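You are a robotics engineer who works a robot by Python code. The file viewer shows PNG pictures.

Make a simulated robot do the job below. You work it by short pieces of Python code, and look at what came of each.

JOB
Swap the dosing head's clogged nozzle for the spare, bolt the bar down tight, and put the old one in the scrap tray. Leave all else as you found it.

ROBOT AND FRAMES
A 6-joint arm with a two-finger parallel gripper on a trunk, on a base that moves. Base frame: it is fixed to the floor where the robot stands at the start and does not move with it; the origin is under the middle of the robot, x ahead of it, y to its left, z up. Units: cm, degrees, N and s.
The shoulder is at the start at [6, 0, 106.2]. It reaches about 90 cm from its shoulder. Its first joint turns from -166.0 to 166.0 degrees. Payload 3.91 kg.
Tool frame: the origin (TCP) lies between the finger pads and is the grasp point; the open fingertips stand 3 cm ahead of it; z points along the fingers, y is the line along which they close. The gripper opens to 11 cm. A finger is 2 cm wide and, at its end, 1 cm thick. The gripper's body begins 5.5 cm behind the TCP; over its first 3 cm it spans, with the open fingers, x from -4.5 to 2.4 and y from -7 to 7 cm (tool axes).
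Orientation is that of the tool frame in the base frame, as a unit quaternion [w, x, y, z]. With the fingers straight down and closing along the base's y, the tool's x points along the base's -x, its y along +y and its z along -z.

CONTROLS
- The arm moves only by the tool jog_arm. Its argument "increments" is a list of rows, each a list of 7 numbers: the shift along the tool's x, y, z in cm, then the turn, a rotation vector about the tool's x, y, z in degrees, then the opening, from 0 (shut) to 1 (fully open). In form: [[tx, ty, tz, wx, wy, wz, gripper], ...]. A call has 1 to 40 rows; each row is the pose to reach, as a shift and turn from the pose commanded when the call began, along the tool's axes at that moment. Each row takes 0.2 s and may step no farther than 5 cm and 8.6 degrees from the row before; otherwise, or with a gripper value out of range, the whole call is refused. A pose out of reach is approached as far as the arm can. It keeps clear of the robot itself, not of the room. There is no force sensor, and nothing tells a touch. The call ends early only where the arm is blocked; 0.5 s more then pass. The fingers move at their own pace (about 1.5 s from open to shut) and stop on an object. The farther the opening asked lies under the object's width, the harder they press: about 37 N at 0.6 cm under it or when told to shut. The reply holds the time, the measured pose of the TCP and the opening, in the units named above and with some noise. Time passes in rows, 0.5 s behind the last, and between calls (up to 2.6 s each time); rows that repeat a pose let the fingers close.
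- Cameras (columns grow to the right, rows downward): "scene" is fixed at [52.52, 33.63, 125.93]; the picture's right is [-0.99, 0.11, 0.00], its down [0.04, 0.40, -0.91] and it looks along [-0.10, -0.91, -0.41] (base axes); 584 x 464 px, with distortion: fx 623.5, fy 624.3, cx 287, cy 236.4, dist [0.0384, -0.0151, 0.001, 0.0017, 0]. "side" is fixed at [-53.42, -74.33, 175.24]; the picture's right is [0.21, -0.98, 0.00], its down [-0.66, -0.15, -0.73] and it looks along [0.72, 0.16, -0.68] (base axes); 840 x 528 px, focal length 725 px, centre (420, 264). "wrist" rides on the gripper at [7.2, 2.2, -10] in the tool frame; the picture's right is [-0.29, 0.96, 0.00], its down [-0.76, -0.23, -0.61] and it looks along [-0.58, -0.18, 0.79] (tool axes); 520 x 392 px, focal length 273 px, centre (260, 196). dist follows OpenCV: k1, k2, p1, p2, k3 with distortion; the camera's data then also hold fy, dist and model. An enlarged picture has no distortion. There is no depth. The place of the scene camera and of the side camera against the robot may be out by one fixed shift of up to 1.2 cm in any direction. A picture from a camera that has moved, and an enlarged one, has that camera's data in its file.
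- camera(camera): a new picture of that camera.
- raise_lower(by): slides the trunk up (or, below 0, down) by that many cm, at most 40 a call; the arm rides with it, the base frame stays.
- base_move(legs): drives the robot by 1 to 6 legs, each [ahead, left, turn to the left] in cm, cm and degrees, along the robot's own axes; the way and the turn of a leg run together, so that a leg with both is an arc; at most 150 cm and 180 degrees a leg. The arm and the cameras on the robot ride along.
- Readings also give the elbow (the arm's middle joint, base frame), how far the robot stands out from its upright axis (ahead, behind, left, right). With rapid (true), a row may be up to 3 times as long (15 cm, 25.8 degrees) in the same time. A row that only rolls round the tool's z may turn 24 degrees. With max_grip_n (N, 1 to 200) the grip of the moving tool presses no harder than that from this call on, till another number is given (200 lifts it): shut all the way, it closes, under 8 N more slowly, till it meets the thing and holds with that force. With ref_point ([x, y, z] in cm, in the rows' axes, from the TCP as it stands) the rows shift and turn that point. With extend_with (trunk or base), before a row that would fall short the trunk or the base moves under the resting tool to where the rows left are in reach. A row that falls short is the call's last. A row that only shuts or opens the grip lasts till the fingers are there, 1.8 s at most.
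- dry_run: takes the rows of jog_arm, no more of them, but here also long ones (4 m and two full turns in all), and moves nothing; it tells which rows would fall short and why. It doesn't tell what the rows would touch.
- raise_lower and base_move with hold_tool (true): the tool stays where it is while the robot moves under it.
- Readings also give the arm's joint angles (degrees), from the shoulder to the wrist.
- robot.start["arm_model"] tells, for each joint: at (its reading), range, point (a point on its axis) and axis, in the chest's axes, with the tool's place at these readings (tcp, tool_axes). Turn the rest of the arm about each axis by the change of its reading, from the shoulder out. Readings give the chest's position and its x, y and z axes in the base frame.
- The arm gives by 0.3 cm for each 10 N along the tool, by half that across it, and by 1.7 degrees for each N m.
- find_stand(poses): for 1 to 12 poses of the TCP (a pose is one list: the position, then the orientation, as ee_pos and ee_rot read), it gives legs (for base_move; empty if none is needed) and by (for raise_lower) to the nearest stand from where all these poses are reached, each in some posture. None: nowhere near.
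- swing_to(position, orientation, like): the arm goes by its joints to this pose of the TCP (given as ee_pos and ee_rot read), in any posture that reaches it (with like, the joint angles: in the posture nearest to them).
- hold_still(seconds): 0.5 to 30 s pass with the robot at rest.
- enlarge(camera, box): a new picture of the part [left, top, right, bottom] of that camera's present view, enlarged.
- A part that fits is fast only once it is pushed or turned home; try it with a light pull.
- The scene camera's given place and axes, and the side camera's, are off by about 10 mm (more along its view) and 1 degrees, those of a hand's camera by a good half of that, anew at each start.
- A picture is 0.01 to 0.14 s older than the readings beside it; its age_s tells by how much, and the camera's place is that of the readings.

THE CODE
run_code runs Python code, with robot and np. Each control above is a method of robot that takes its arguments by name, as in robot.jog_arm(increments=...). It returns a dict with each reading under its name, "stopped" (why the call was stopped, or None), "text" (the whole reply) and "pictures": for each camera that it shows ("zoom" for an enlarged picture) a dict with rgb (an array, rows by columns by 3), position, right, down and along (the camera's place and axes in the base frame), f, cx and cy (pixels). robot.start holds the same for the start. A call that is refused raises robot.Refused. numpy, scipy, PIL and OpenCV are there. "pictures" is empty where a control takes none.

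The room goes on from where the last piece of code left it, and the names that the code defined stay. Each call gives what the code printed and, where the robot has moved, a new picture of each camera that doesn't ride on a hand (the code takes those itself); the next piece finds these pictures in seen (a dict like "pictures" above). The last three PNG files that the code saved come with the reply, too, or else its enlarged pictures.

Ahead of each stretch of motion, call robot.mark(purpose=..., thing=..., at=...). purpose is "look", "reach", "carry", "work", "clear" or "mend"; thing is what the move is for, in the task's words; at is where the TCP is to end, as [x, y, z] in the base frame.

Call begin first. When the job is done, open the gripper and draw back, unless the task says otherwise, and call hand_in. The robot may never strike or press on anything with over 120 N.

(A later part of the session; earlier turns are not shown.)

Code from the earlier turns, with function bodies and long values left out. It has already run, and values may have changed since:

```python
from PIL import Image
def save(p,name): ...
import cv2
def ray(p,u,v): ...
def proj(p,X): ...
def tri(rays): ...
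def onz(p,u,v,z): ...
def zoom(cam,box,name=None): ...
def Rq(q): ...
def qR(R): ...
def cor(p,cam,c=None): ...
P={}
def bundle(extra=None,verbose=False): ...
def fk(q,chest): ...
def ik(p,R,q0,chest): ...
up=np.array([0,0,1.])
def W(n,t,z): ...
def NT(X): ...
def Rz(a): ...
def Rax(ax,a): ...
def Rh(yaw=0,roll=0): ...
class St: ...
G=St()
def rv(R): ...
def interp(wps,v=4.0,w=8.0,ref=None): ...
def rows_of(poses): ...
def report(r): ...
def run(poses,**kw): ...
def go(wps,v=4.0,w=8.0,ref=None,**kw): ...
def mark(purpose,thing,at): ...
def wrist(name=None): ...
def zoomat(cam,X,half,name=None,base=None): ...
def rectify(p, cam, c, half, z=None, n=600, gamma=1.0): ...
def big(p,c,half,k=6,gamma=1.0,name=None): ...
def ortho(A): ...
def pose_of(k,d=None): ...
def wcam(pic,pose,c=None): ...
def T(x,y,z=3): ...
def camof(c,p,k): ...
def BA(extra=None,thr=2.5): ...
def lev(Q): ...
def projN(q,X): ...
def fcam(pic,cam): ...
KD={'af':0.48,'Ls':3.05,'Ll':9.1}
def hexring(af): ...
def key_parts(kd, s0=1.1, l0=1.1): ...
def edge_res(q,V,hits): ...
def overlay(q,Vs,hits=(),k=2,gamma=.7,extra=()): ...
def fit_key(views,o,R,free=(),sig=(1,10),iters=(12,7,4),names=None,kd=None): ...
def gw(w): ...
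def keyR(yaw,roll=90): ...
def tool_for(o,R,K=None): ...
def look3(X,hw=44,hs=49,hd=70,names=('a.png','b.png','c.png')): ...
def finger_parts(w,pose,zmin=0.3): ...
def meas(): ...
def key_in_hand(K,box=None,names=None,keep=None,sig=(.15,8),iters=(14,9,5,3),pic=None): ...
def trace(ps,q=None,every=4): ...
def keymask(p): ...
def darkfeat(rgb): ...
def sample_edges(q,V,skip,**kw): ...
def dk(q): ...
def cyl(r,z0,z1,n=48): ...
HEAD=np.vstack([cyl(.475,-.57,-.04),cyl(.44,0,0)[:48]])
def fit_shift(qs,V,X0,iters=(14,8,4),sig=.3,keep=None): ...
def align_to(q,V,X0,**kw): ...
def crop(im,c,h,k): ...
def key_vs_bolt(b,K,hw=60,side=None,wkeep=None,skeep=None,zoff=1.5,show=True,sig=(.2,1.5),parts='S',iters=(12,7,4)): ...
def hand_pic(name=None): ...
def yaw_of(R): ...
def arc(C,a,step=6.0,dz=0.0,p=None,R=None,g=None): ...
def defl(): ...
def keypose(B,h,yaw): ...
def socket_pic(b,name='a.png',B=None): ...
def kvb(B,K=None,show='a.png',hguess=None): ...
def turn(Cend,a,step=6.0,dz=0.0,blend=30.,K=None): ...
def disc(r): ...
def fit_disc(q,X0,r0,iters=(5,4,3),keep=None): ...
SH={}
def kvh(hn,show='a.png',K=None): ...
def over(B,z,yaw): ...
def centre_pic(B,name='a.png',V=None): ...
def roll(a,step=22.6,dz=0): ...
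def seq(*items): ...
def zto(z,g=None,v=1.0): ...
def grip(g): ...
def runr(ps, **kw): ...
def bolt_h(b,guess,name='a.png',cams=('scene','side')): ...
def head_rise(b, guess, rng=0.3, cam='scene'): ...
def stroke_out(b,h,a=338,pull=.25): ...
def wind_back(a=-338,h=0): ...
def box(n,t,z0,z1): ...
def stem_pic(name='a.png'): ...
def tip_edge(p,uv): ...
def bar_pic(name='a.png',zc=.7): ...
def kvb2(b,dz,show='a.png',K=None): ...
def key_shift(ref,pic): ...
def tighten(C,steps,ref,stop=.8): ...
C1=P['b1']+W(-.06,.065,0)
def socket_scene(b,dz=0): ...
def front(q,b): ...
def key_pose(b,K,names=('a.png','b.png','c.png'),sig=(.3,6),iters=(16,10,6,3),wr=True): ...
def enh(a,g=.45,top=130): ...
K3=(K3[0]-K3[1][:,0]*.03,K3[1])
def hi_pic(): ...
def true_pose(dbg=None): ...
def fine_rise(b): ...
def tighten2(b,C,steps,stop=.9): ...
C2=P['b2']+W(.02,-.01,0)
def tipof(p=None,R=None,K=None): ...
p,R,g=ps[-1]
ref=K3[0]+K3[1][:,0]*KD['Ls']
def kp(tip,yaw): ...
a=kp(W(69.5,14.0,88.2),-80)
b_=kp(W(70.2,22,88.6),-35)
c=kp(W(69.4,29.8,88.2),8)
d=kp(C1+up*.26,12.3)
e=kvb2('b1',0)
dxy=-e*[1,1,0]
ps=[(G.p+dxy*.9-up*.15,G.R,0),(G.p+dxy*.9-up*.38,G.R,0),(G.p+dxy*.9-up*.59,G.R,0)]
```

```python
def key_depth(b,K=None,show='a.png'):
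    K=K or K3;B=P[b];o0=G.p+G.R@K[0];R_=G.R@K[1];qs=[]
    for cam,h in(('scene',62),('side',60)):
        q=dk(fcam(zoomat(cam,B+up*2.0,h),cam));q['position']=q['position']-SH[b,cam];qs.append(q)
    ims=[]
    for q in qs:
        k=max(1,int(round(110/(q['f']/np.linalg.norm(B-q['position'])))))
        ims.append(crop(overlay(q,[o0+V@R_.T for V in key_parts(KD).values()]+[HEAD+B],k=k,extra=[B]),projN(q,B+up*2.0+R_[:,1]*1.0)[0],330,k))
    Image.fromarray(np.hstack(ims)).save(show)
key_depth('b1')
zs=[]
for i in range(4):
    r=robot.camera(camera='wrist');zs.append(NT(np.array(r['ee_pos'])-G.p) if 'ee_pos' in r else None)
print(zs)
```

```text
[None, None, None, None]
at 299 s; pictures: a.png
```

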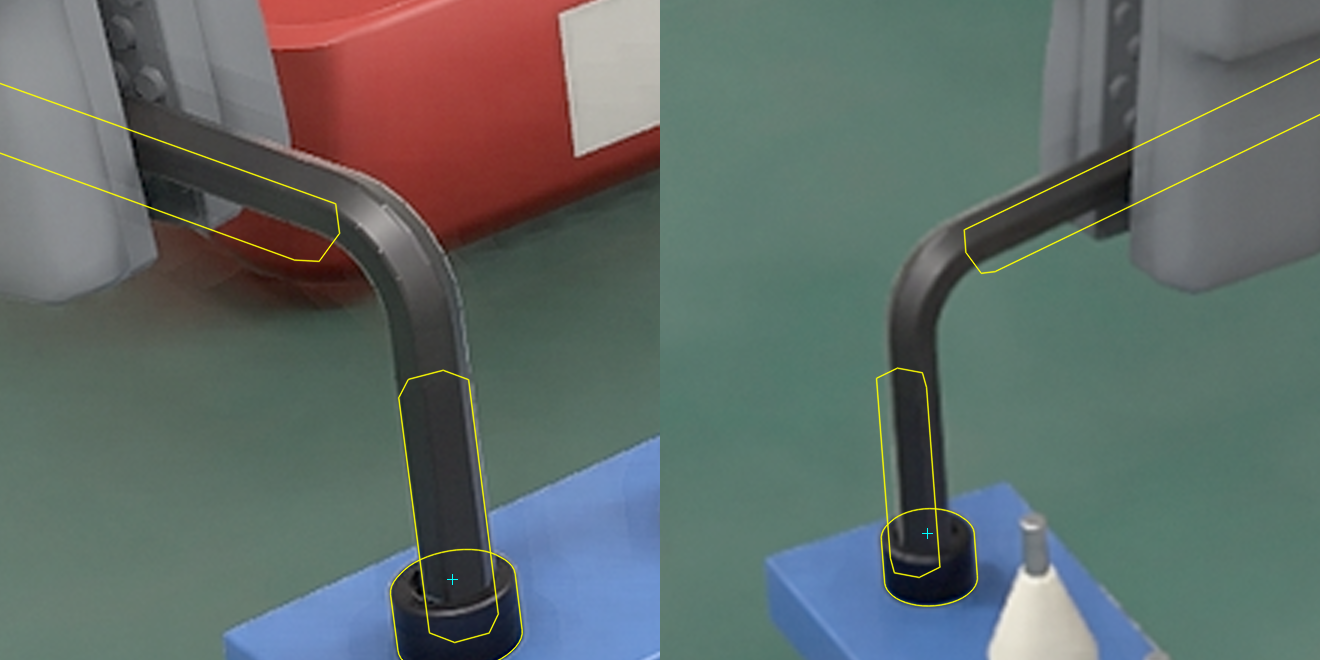

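```python
p=zoom('wrist',[222,68,266,101]);im=enh(p['rgb'].astype(float),.45)
s1=zoomat('scene',P['b1']+up*.2,12)['rgb'];s2=zoomat('side',P['b1']+up*.2,12)['rgb']
f=lambda x:cv2.resize((255*(x/255.)**.5).astype('u1'),(int(x.shape[1]*560/x.shape[0]),560))
Image.fromarray(np.hstack([cv2.resize(im,(743,560)),f(s1),f(s2)[:,150:750]])).save('a.png')
```

```text
at 299 s; pictures: none, as the robot has not moved
```

View a.png

```text
The path a.png is not an absolute path, it should start with `/`. Maybe you meant /a.png?
```

```python
import os;print(os.getcwd())
Image.fromarray(np.hstack([cv2.resize(im,(743,560)),f(s1),f(s2)[:,150:750]])).save('b.png')
```

```text
/workdir/runs/start0
at 299 s; pictures: none, as the robot has not moved
```

View /workdir/runs/start0/b.png

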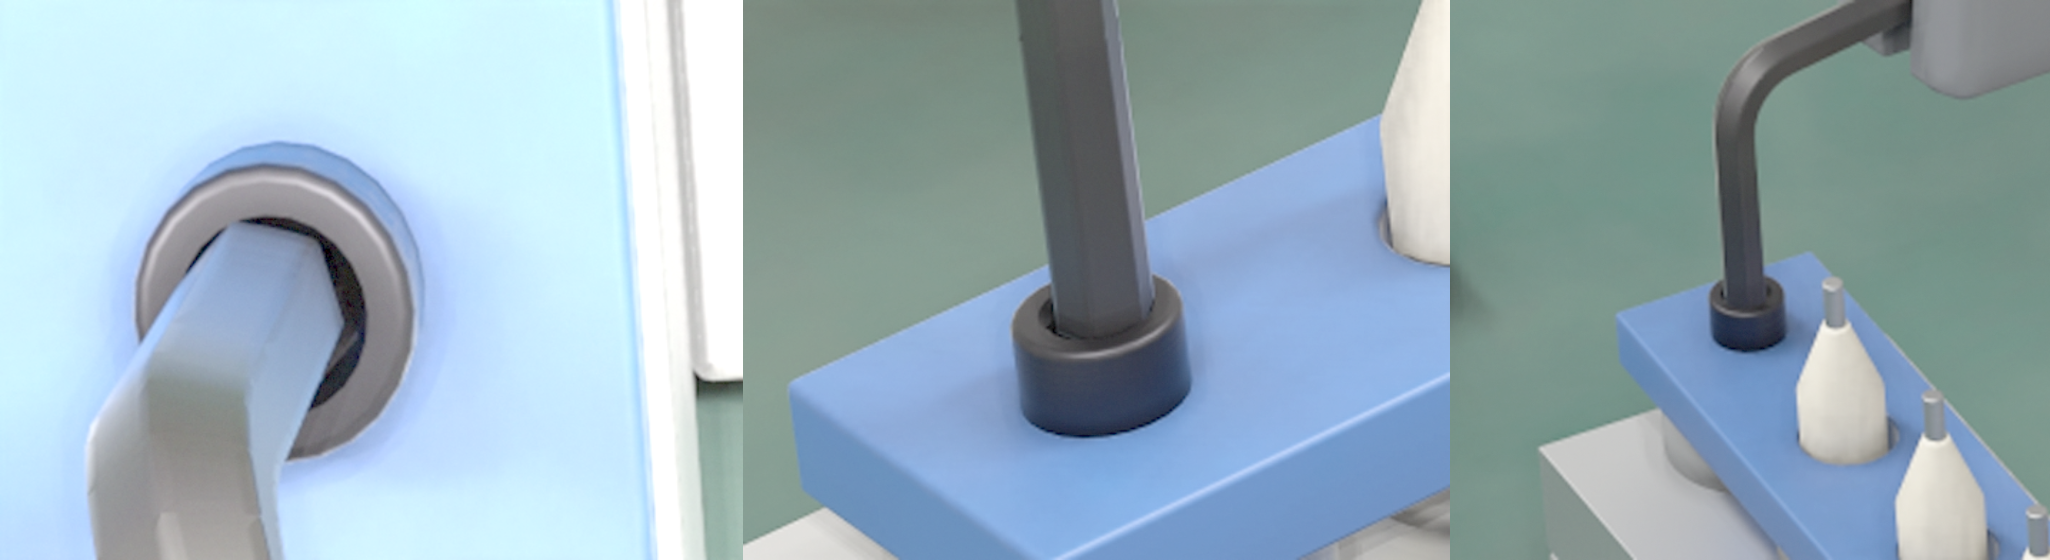

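```python
d=W(.03,.045,0)
ps=[(G.p+d+up*.17,G.R,0),(G.p+d*1.15+up*.1,G.R,0),(G.p+d*1.15-up*.02,G.R,0)]
mark('mend','bolt of the bar',ps[-1][0])
run(ps)
key_depth('b1',show='b.png');Image.fromarray(hi_pic()).save('a.png')
```

```text
t 299.7 cmd [73.139 31.001 90.447] err [-0.064 -0.089  0.373] rot [ 0.17   0.059 -0.191] w 0.39 q [36.0, 50.3, 0.0, 72.3, -0.2, 65.1, -2.1]
at 300 s; pictures: scene, side, b.png, a.png
```

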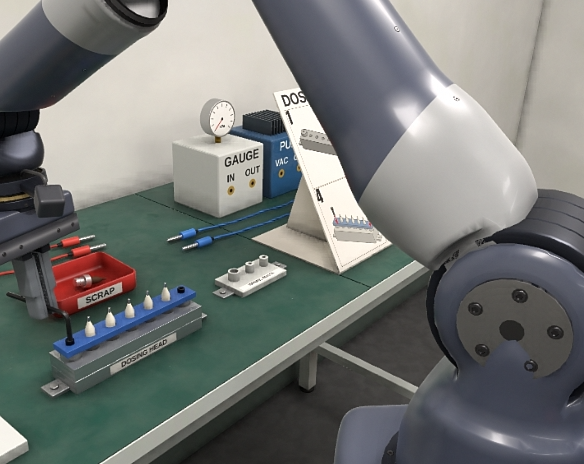

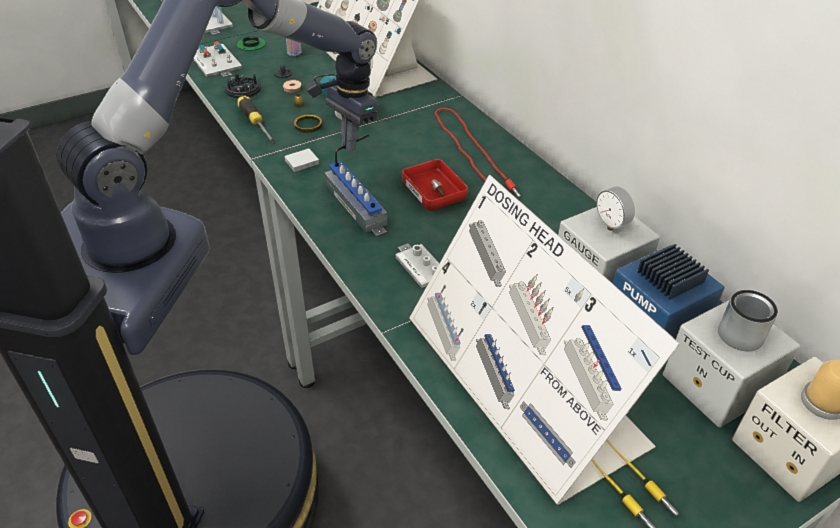

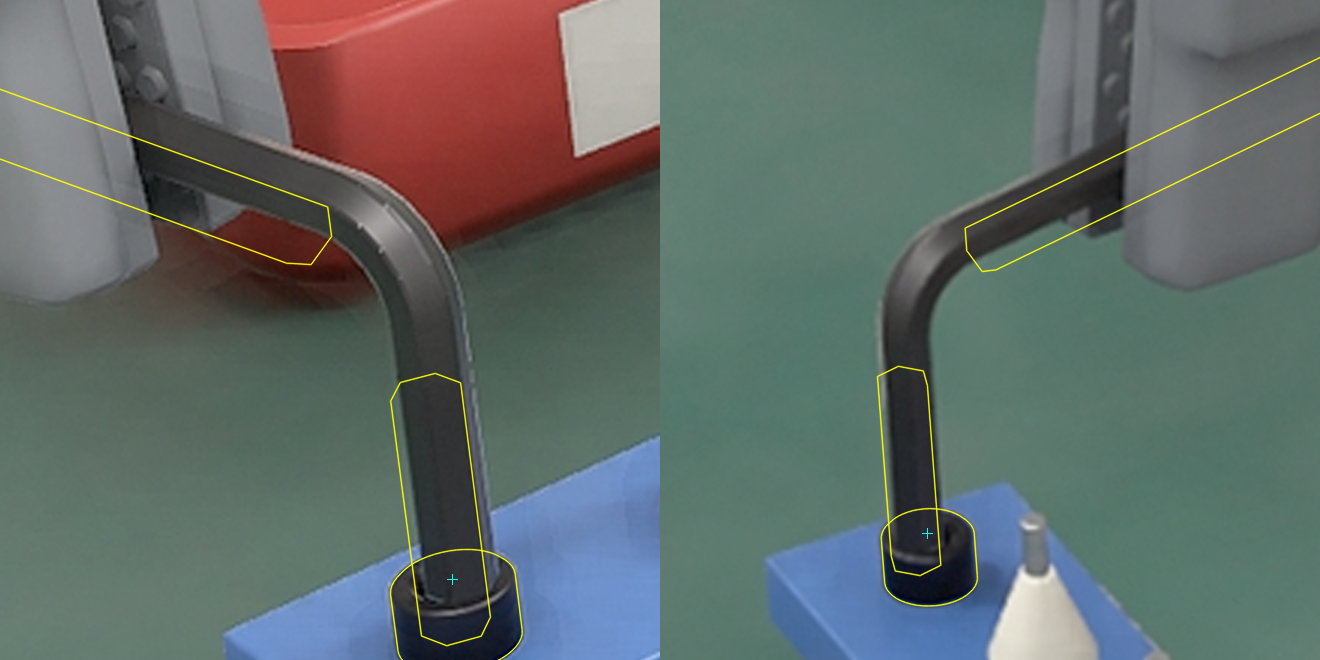

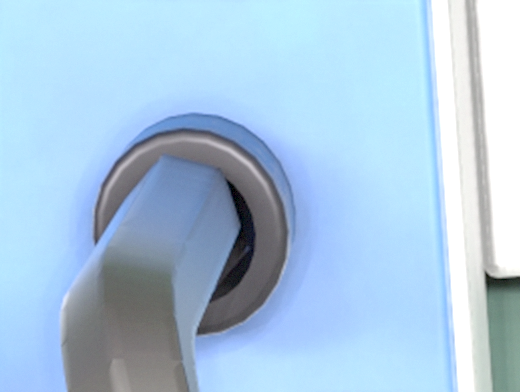

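```python
d=W(.12,.045,0)
ps=[(G.p+d*.5+up*.02,G.R,0),(G.p+d+up*.02,G.R,0)]
mark('mend','bolt of the bar',ps[-1][0])
run(ps)
key_depth('b1',show='b.png');Image.fromarray(hi_pic()).save('a.png')
```

```text
t 300.3 cmd [73.259 31.046 90.467] err [-0.151 -0.013  0.103] rot [ 0.17   0.059 -0.191] w 0.39 q [36.0, 50.6, 0.0, 72.2, -0.2, 64.9, -2.1]
at 300 s; pictures: scene, side, b.png, a.png
```

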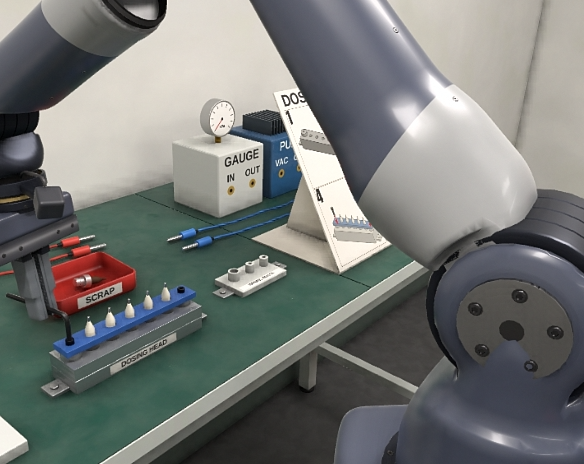

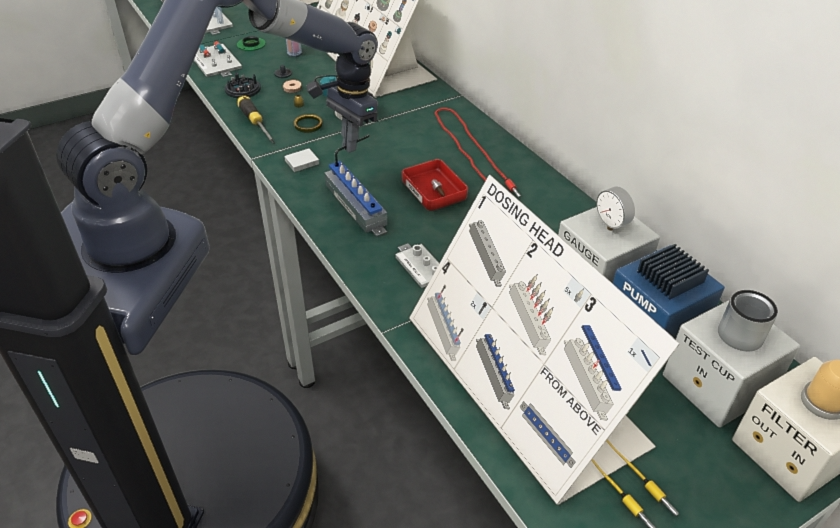

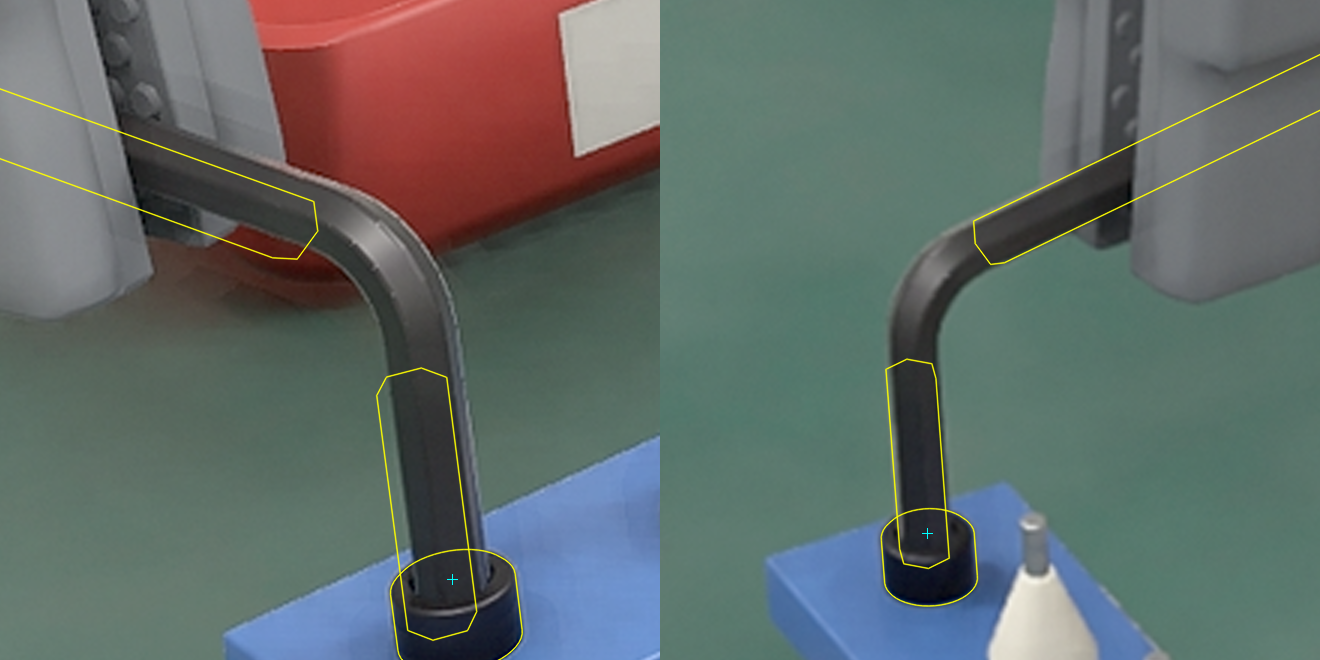

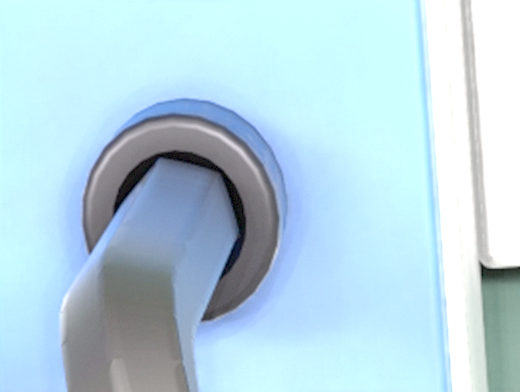

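```python
C1b=W(69.25,30.115,85.636)
mark('work','bolt of the bar',arc(G.p+G.R@K3[0],-50)[-1][0])
C=G.p+G.R@K3[0];dC=(C1b-C)*[1,1,0]
ps=[(G.p+dC*.7-up*.08,G.R,0)]
ps+=[(p+dC*.3,R,g) for p,R,g in arc(C+dC*.7,-18,6,-.005,p=ps[0][0],R=G.R,g=0)]
run(ps);x,nh,res=true_pose();print(round(yaw_of(G.R),1),x,defl()[1],fine_rise('b1'))
key_depth('b1',show='b.png');Image.fromarray(hi_pic()).save('a.png')
```

```text
t 301.5 cmd [73.23  29.718 90.382] err [0.039 0.017 0.108] rot [ 0.076 -0.276 -0.051] w 0.39 q [38.3, 50.1, 0.0, 73.1, 2.1, 63.9, 12.5] 
-5.7 [0.027 0.129 0.182] [ 0.117 -0.399 -0.363] -0.0096
at 302 s; pictures: scene, side, b.png, a.png
```

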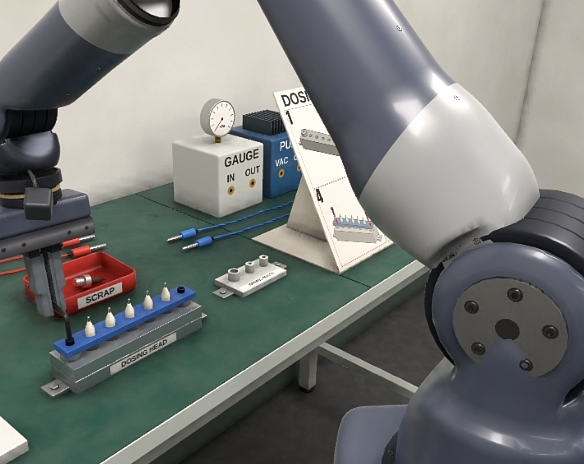

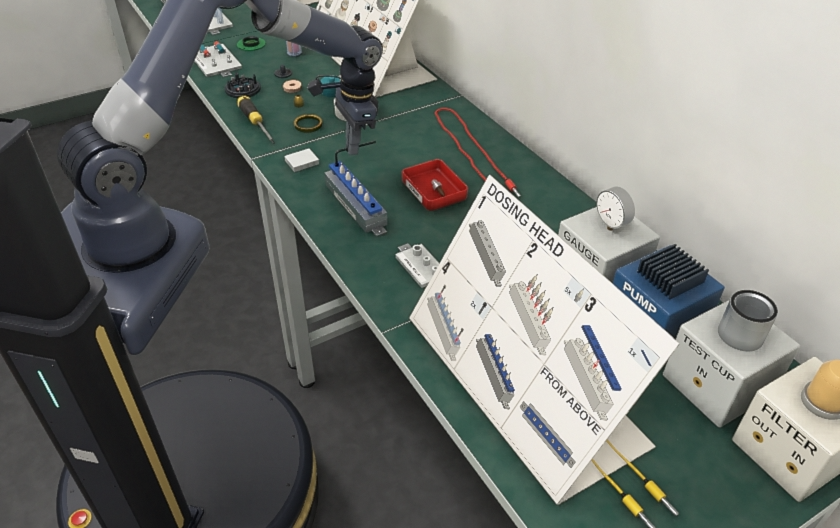

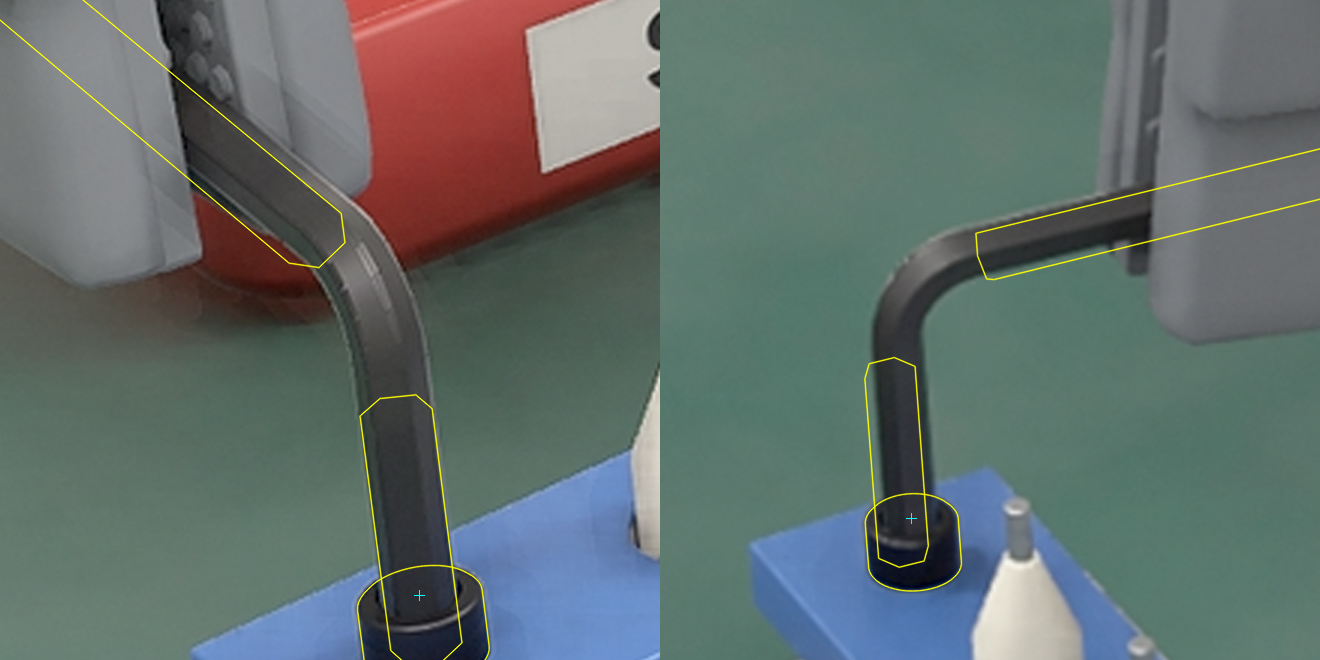

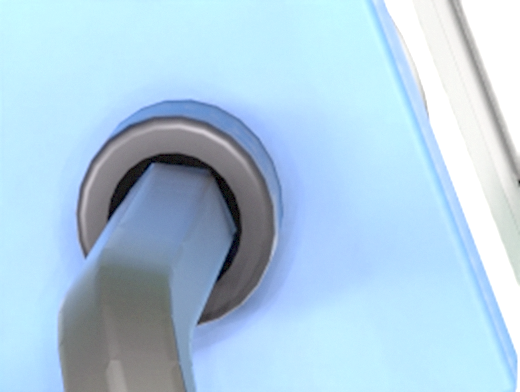

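```python
tighten2('b1',C1b,[16,14,12],stop=.95)
```

```text
t 302.6 cmd [72.966 28.636 90.378] err [-0.023  0.104  0.122] rot [-0.123 -0.126  0.055] w 0.39 q [40.1, 49.5, 0.0, 74.5, 3.9, 62.8, 25.6] 
   yaw -21.7 true [0.028 0.124 0.262] 172 jointlag 0.1 rise -0.0104
t 303.5 cmd [72.498 27.781 90.374] err [-0.016  0.04   0.176] rot [ 0.285 -0.206  0.331] w 0.39 q [41.7, 48.3, 0.0, 76.8, 5.8, 60.7, 36.5] 
   yaw -35.7 true [0.023 0.122 0.51 ] 141 jointlag 0.47 rise -0.011
t 304.5 cmd [71.942 27.157 90.371] err [-0.095  0.026  0.149] rot [ 0.018 -0.362  0.309] w 0.39 q [42.8, 47.0, 0.0, 79.4, 7.0, 58.2, 46.7] 
   yaw -47.7 true [0.017 0.109 0.924] 127 jointlag 0.33 rise -0.0116
at 304 s; pictures: scene, side, a.png
```

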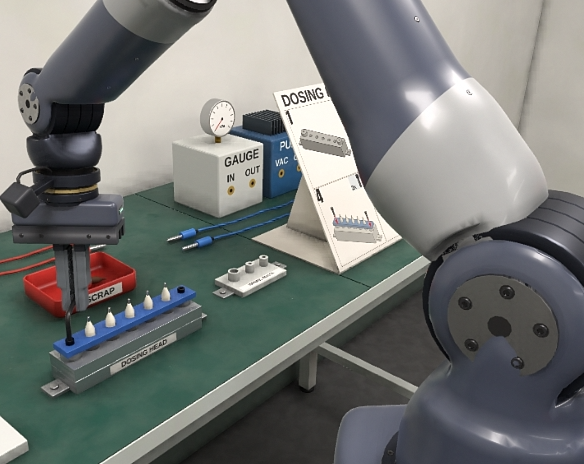

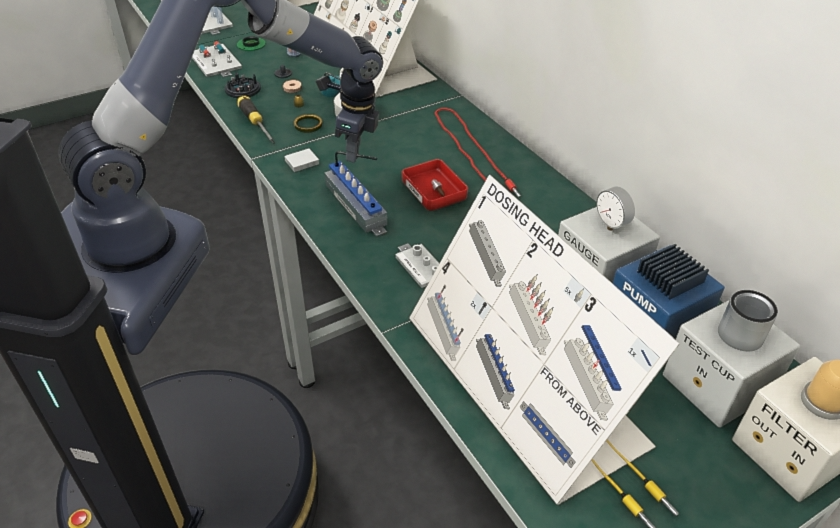

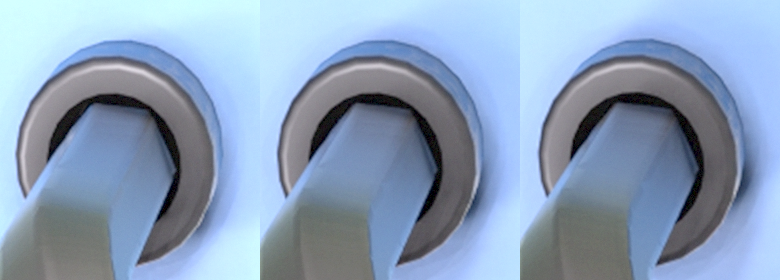

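```python
ps=turn(C1b,4.8,step=6);p,R,g=ps[-1];ps.append((p+up*.55,R,g))
mark('clear','bolt of the bar',ps[-1][0])
run(ps)
kvb2('b1',0);print(true_pose())
```

```text
t 305.2 cmd [72.18  27.392 90.921] err [-0.051 -0.135 -0.011] rot [ 0.011 -0.005  0.074] w 0.39 q [42.5, 47.2, 0.0, 78.0, 6.4, 60.2, 42.9] 
tip-bolt [-0.061 -0.032  0.123] [36, 17]
(array([-0.074,  0.052,  0.302]), 130, np.float64(0.2563831663205143))
at 305 s; pictures: scene, side, a.png
```

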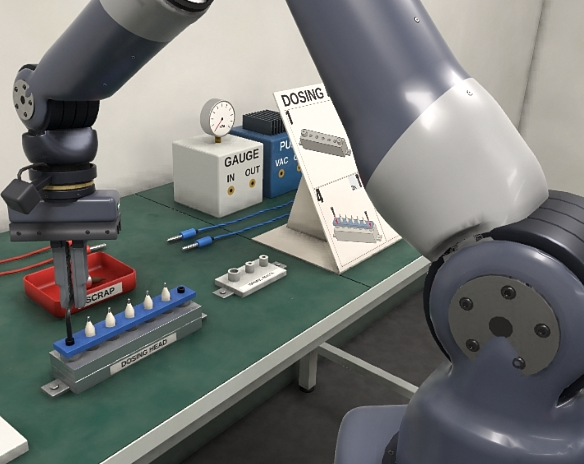

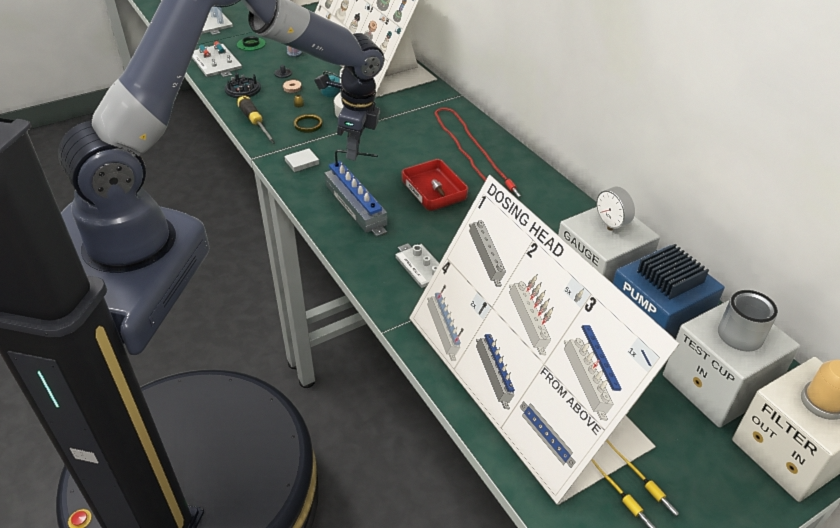

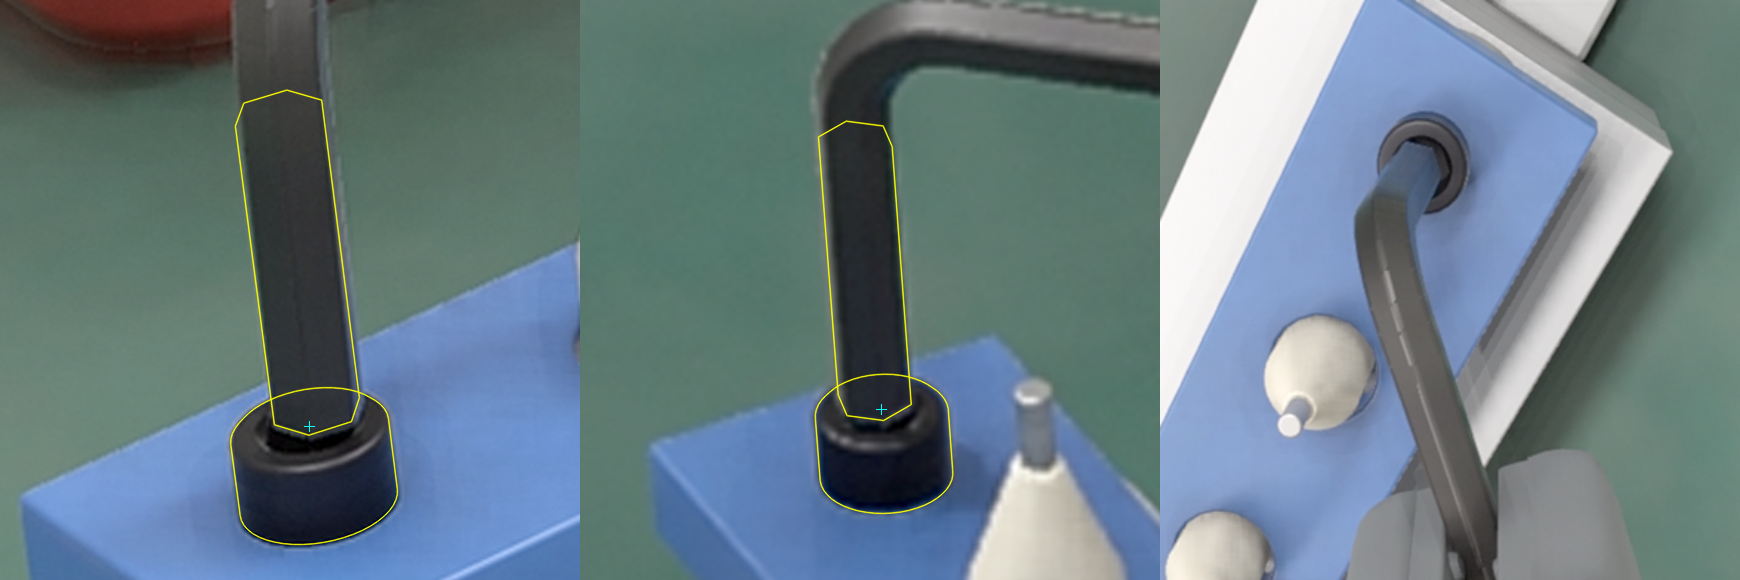

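```python
a=kp(W(69.4,29.9,88.2),-41);b_=kp(W(70.0,22,88.6),-36);c=kp(W(69.3,14.0,88.2),-31);d=kp(C2+W(-.02,-.02,0)+up*.14,-30.7)
ps=interp([(*a,0,1.5),(*b_,0,2.8),(*c,0,2.8),(*d,0,.9)],w=8,ref=ref)
mark('reach','bolt of the bar',ps[-1][0])
run(ps)
e=kvb2('b2',0,show='b.png');Image.fromarray(hi_pic()).save('a.png');print(true_pose())
```

```text
t 308.4 cmd [72.712 11.665 90.934] err [-0.027 -0.028  0.136] rot [0.134 0.276 0.091] w 0.39 q [59.3, 49.8, 0.0, 72.6, 2.6, 65.1, 16.1] 
tip-bolt [-0.039 -0.002  0.14 ] [31, 17]
(array([-0.081,  0.067,  0.3  ]), 153, np.float64(0.06264630179003916))
at 308 s; pictures: scene, side, b.png, a.png
```

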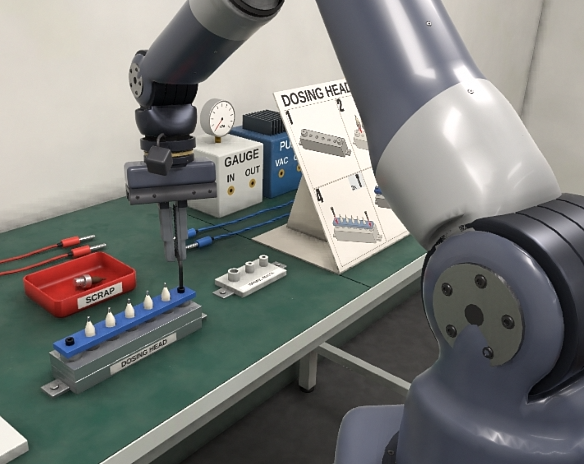

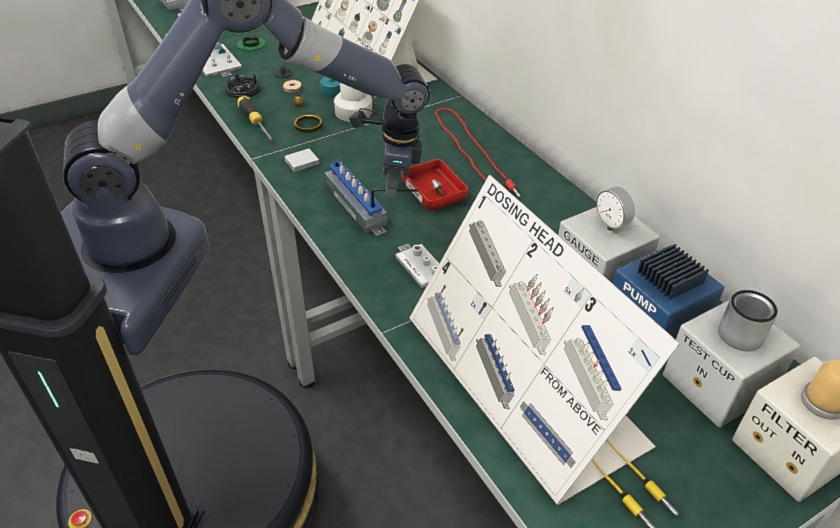

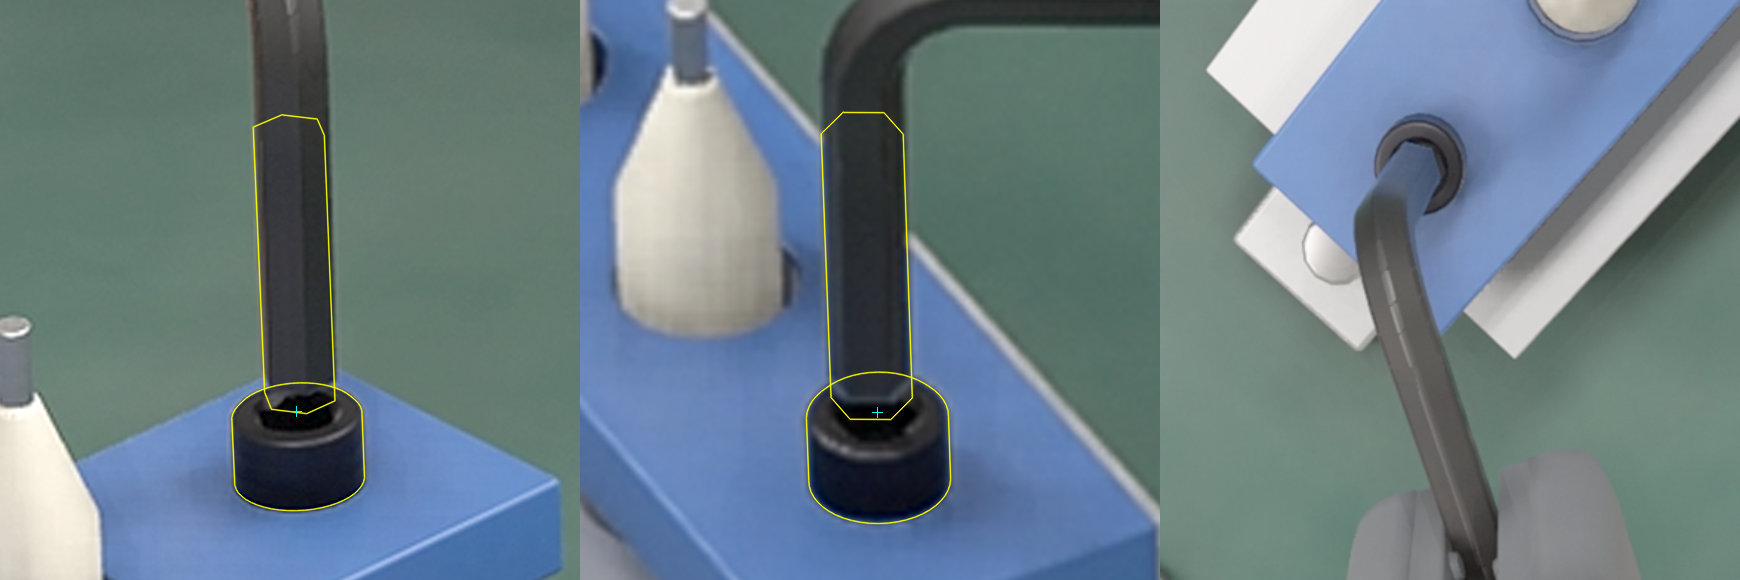

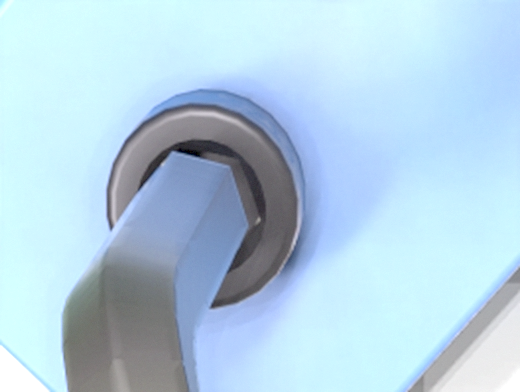

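```python
d=W(.045,.028,0)
ps=[(G.p+d-up*.12,G.R,0),(G.p+d-up*.32,G.R,0),(G.p+d-up*.5,G.R,0)]
mark('reach','bolt of the bar',ps[-1][0])
run(ps)
key_depth('b2',show='b.png');Image.fromarray(hi_pic()).save('a.png');print(true_pose())
```

```text
t 309.2 cmd [72.757 11.693 90.434] err [-0.164 -0.05   0.316] rot [0.24  0.406 0.18 ] w 0.39 q [59.2, 50.4, 0.0, 72.4, 2.5, 64.9, 16.1] 
(array([-0.085,  0.022,  0.199]), 157, np.float64(0.4407099748719432))
at 309 s; pictures: scene, side, b.png, a.png
```

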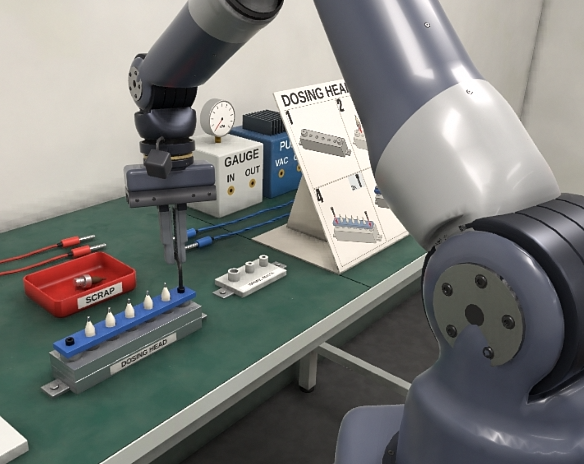

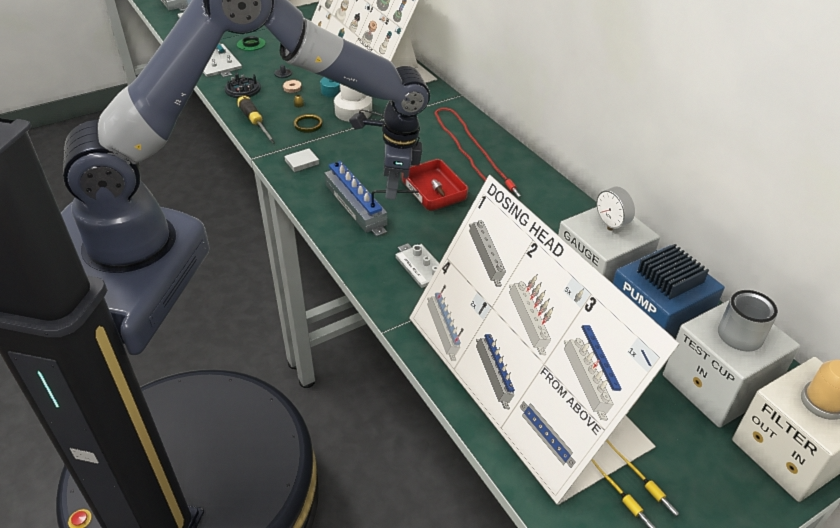

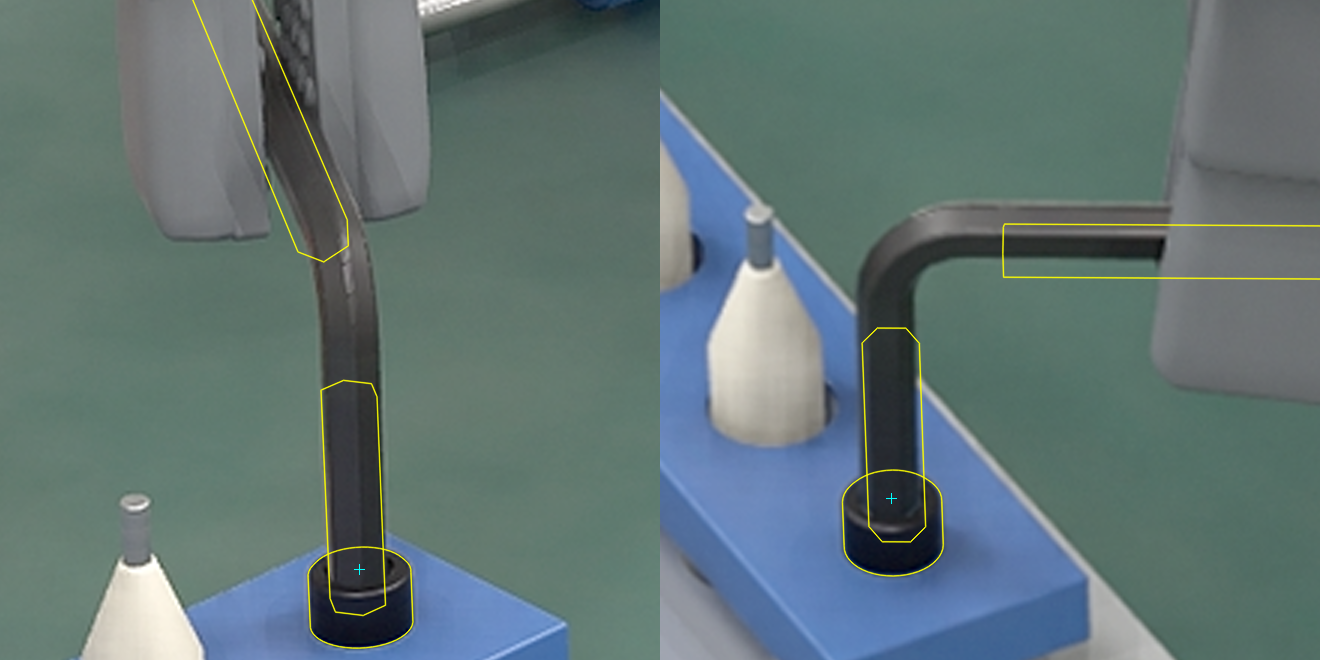

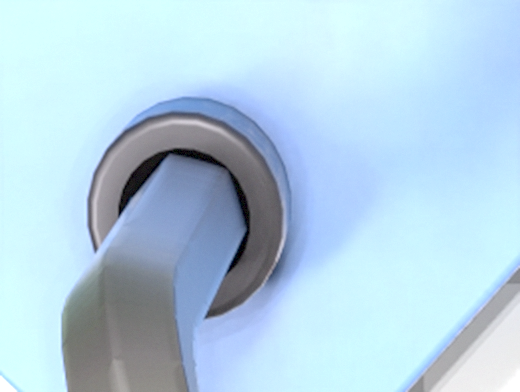

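```python
d=W(-.025,-.03,0);C=G.p+G.R@K3[0]
p1,R1,_=arc(C,2.0)[-1]
ps=[(p1+d,R1,0),(G.p+d,G.R,0)]
mark('mend','bolt of the bar',ps[-1][0])
run(ps)
key_depth('b2',show='b.png');Image.fromarray(hi_pic()).save('a.png');print(true_pose())
```

```text
t 310.0 cmd [72.732 11.663 90.434] err [-0.267 -0.008  0.096] rot [-0.071  0.026 -0.067] w 0.39 q [59.2, 50.3, 0.0, 73.0, 2.6, 64.1, 16.3] 
(array([-0.049,  0.096,  0.498]), 157, np.float64(0.26596028011840644))
at 310 s; pictures: scene, side, b.png, a.png
```

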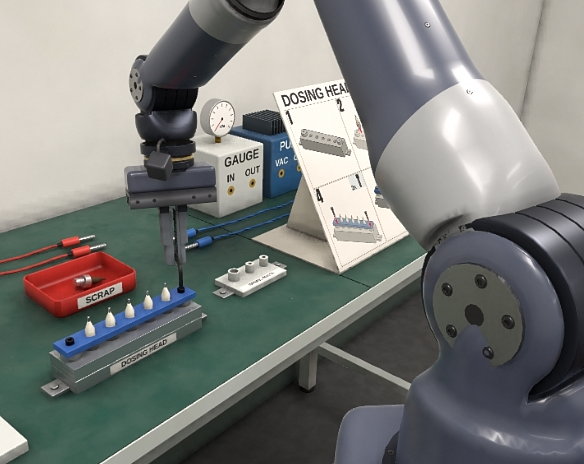

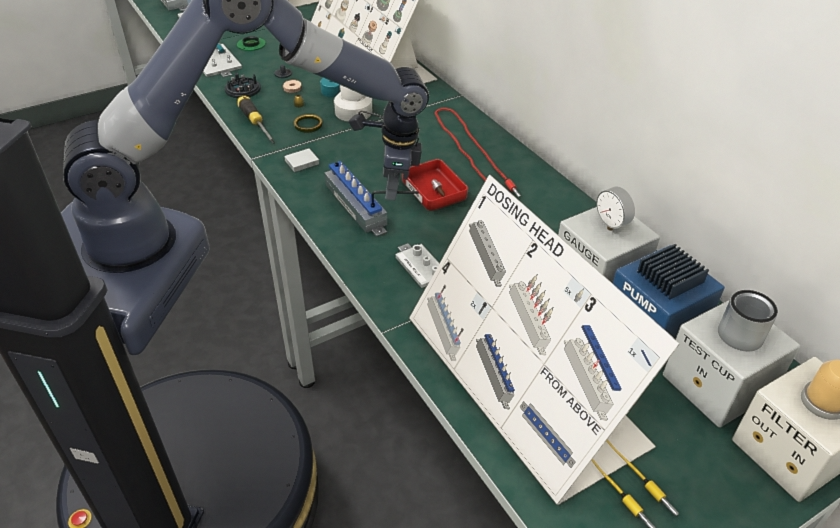

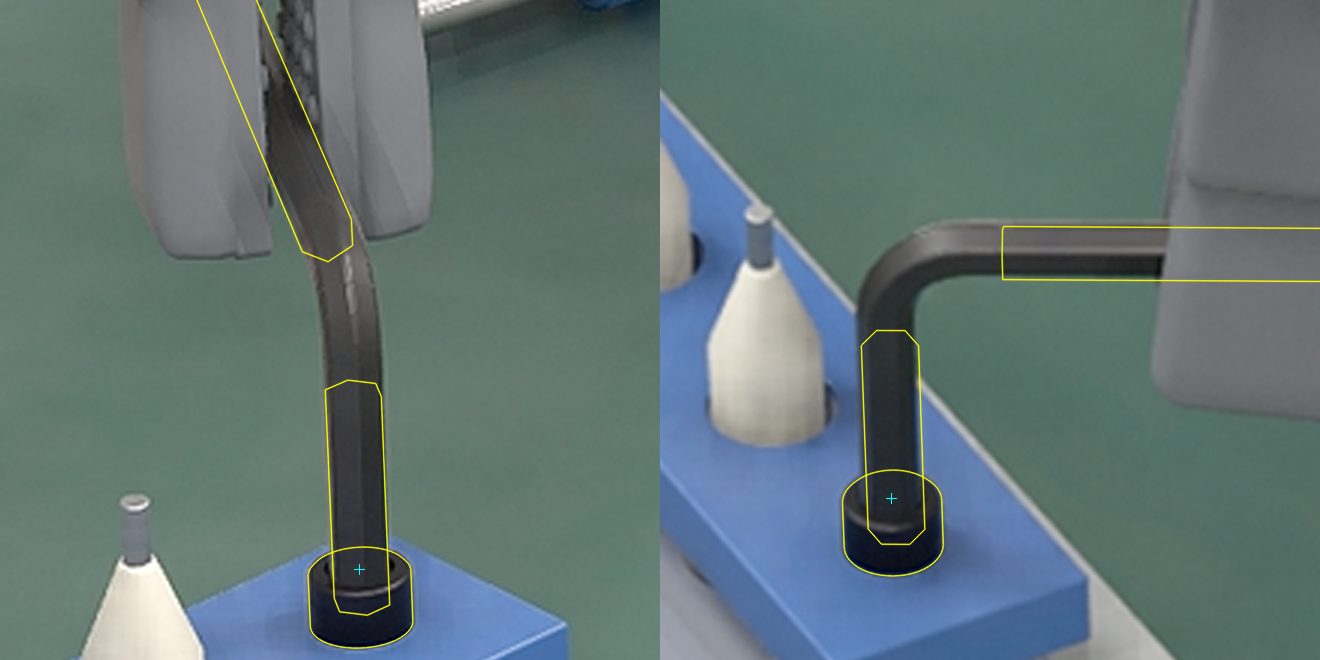

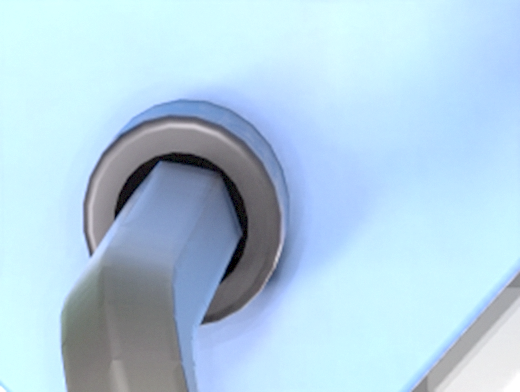

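```python
mark('work','bolt of the bar',arc(G.p+G.R@K3[0],-32)[-1][0])
G.p=G.p-up*0  # unchanged
tighten2('b2',C2,[20,12],stop=1.3)
key_depth('b2',show='b.png')
```

```text
t 311.2 cmd [71.826 10.632 90.428] err [-0.204  0.128  0.132] rot [-0.109 -0.219  0.556] w 0.39 q [61.4, 48.9, 0.0, 75.6, 4.9, 61.7, 32.1] 
   yaw -50.7 true [-0.03   0.101  0.773] 139 jointlag 0.73 rise -0.0082
t 312.3 cmd [71.127 10.172 90.425] err [-0.041 -0.022  0.155] rot [-0.083 -0.269  0.384] w 0.39 q [62.7, 47.8, 0.0, 77.7, 6.4, 59.7, 42.1] 
   yaw -62.7 true [-0.008  0.115  0.7  ] 136 jointlag 0.49 rise -0.0086
at 312 s; pictures: scene, side, a.png, b.png
```

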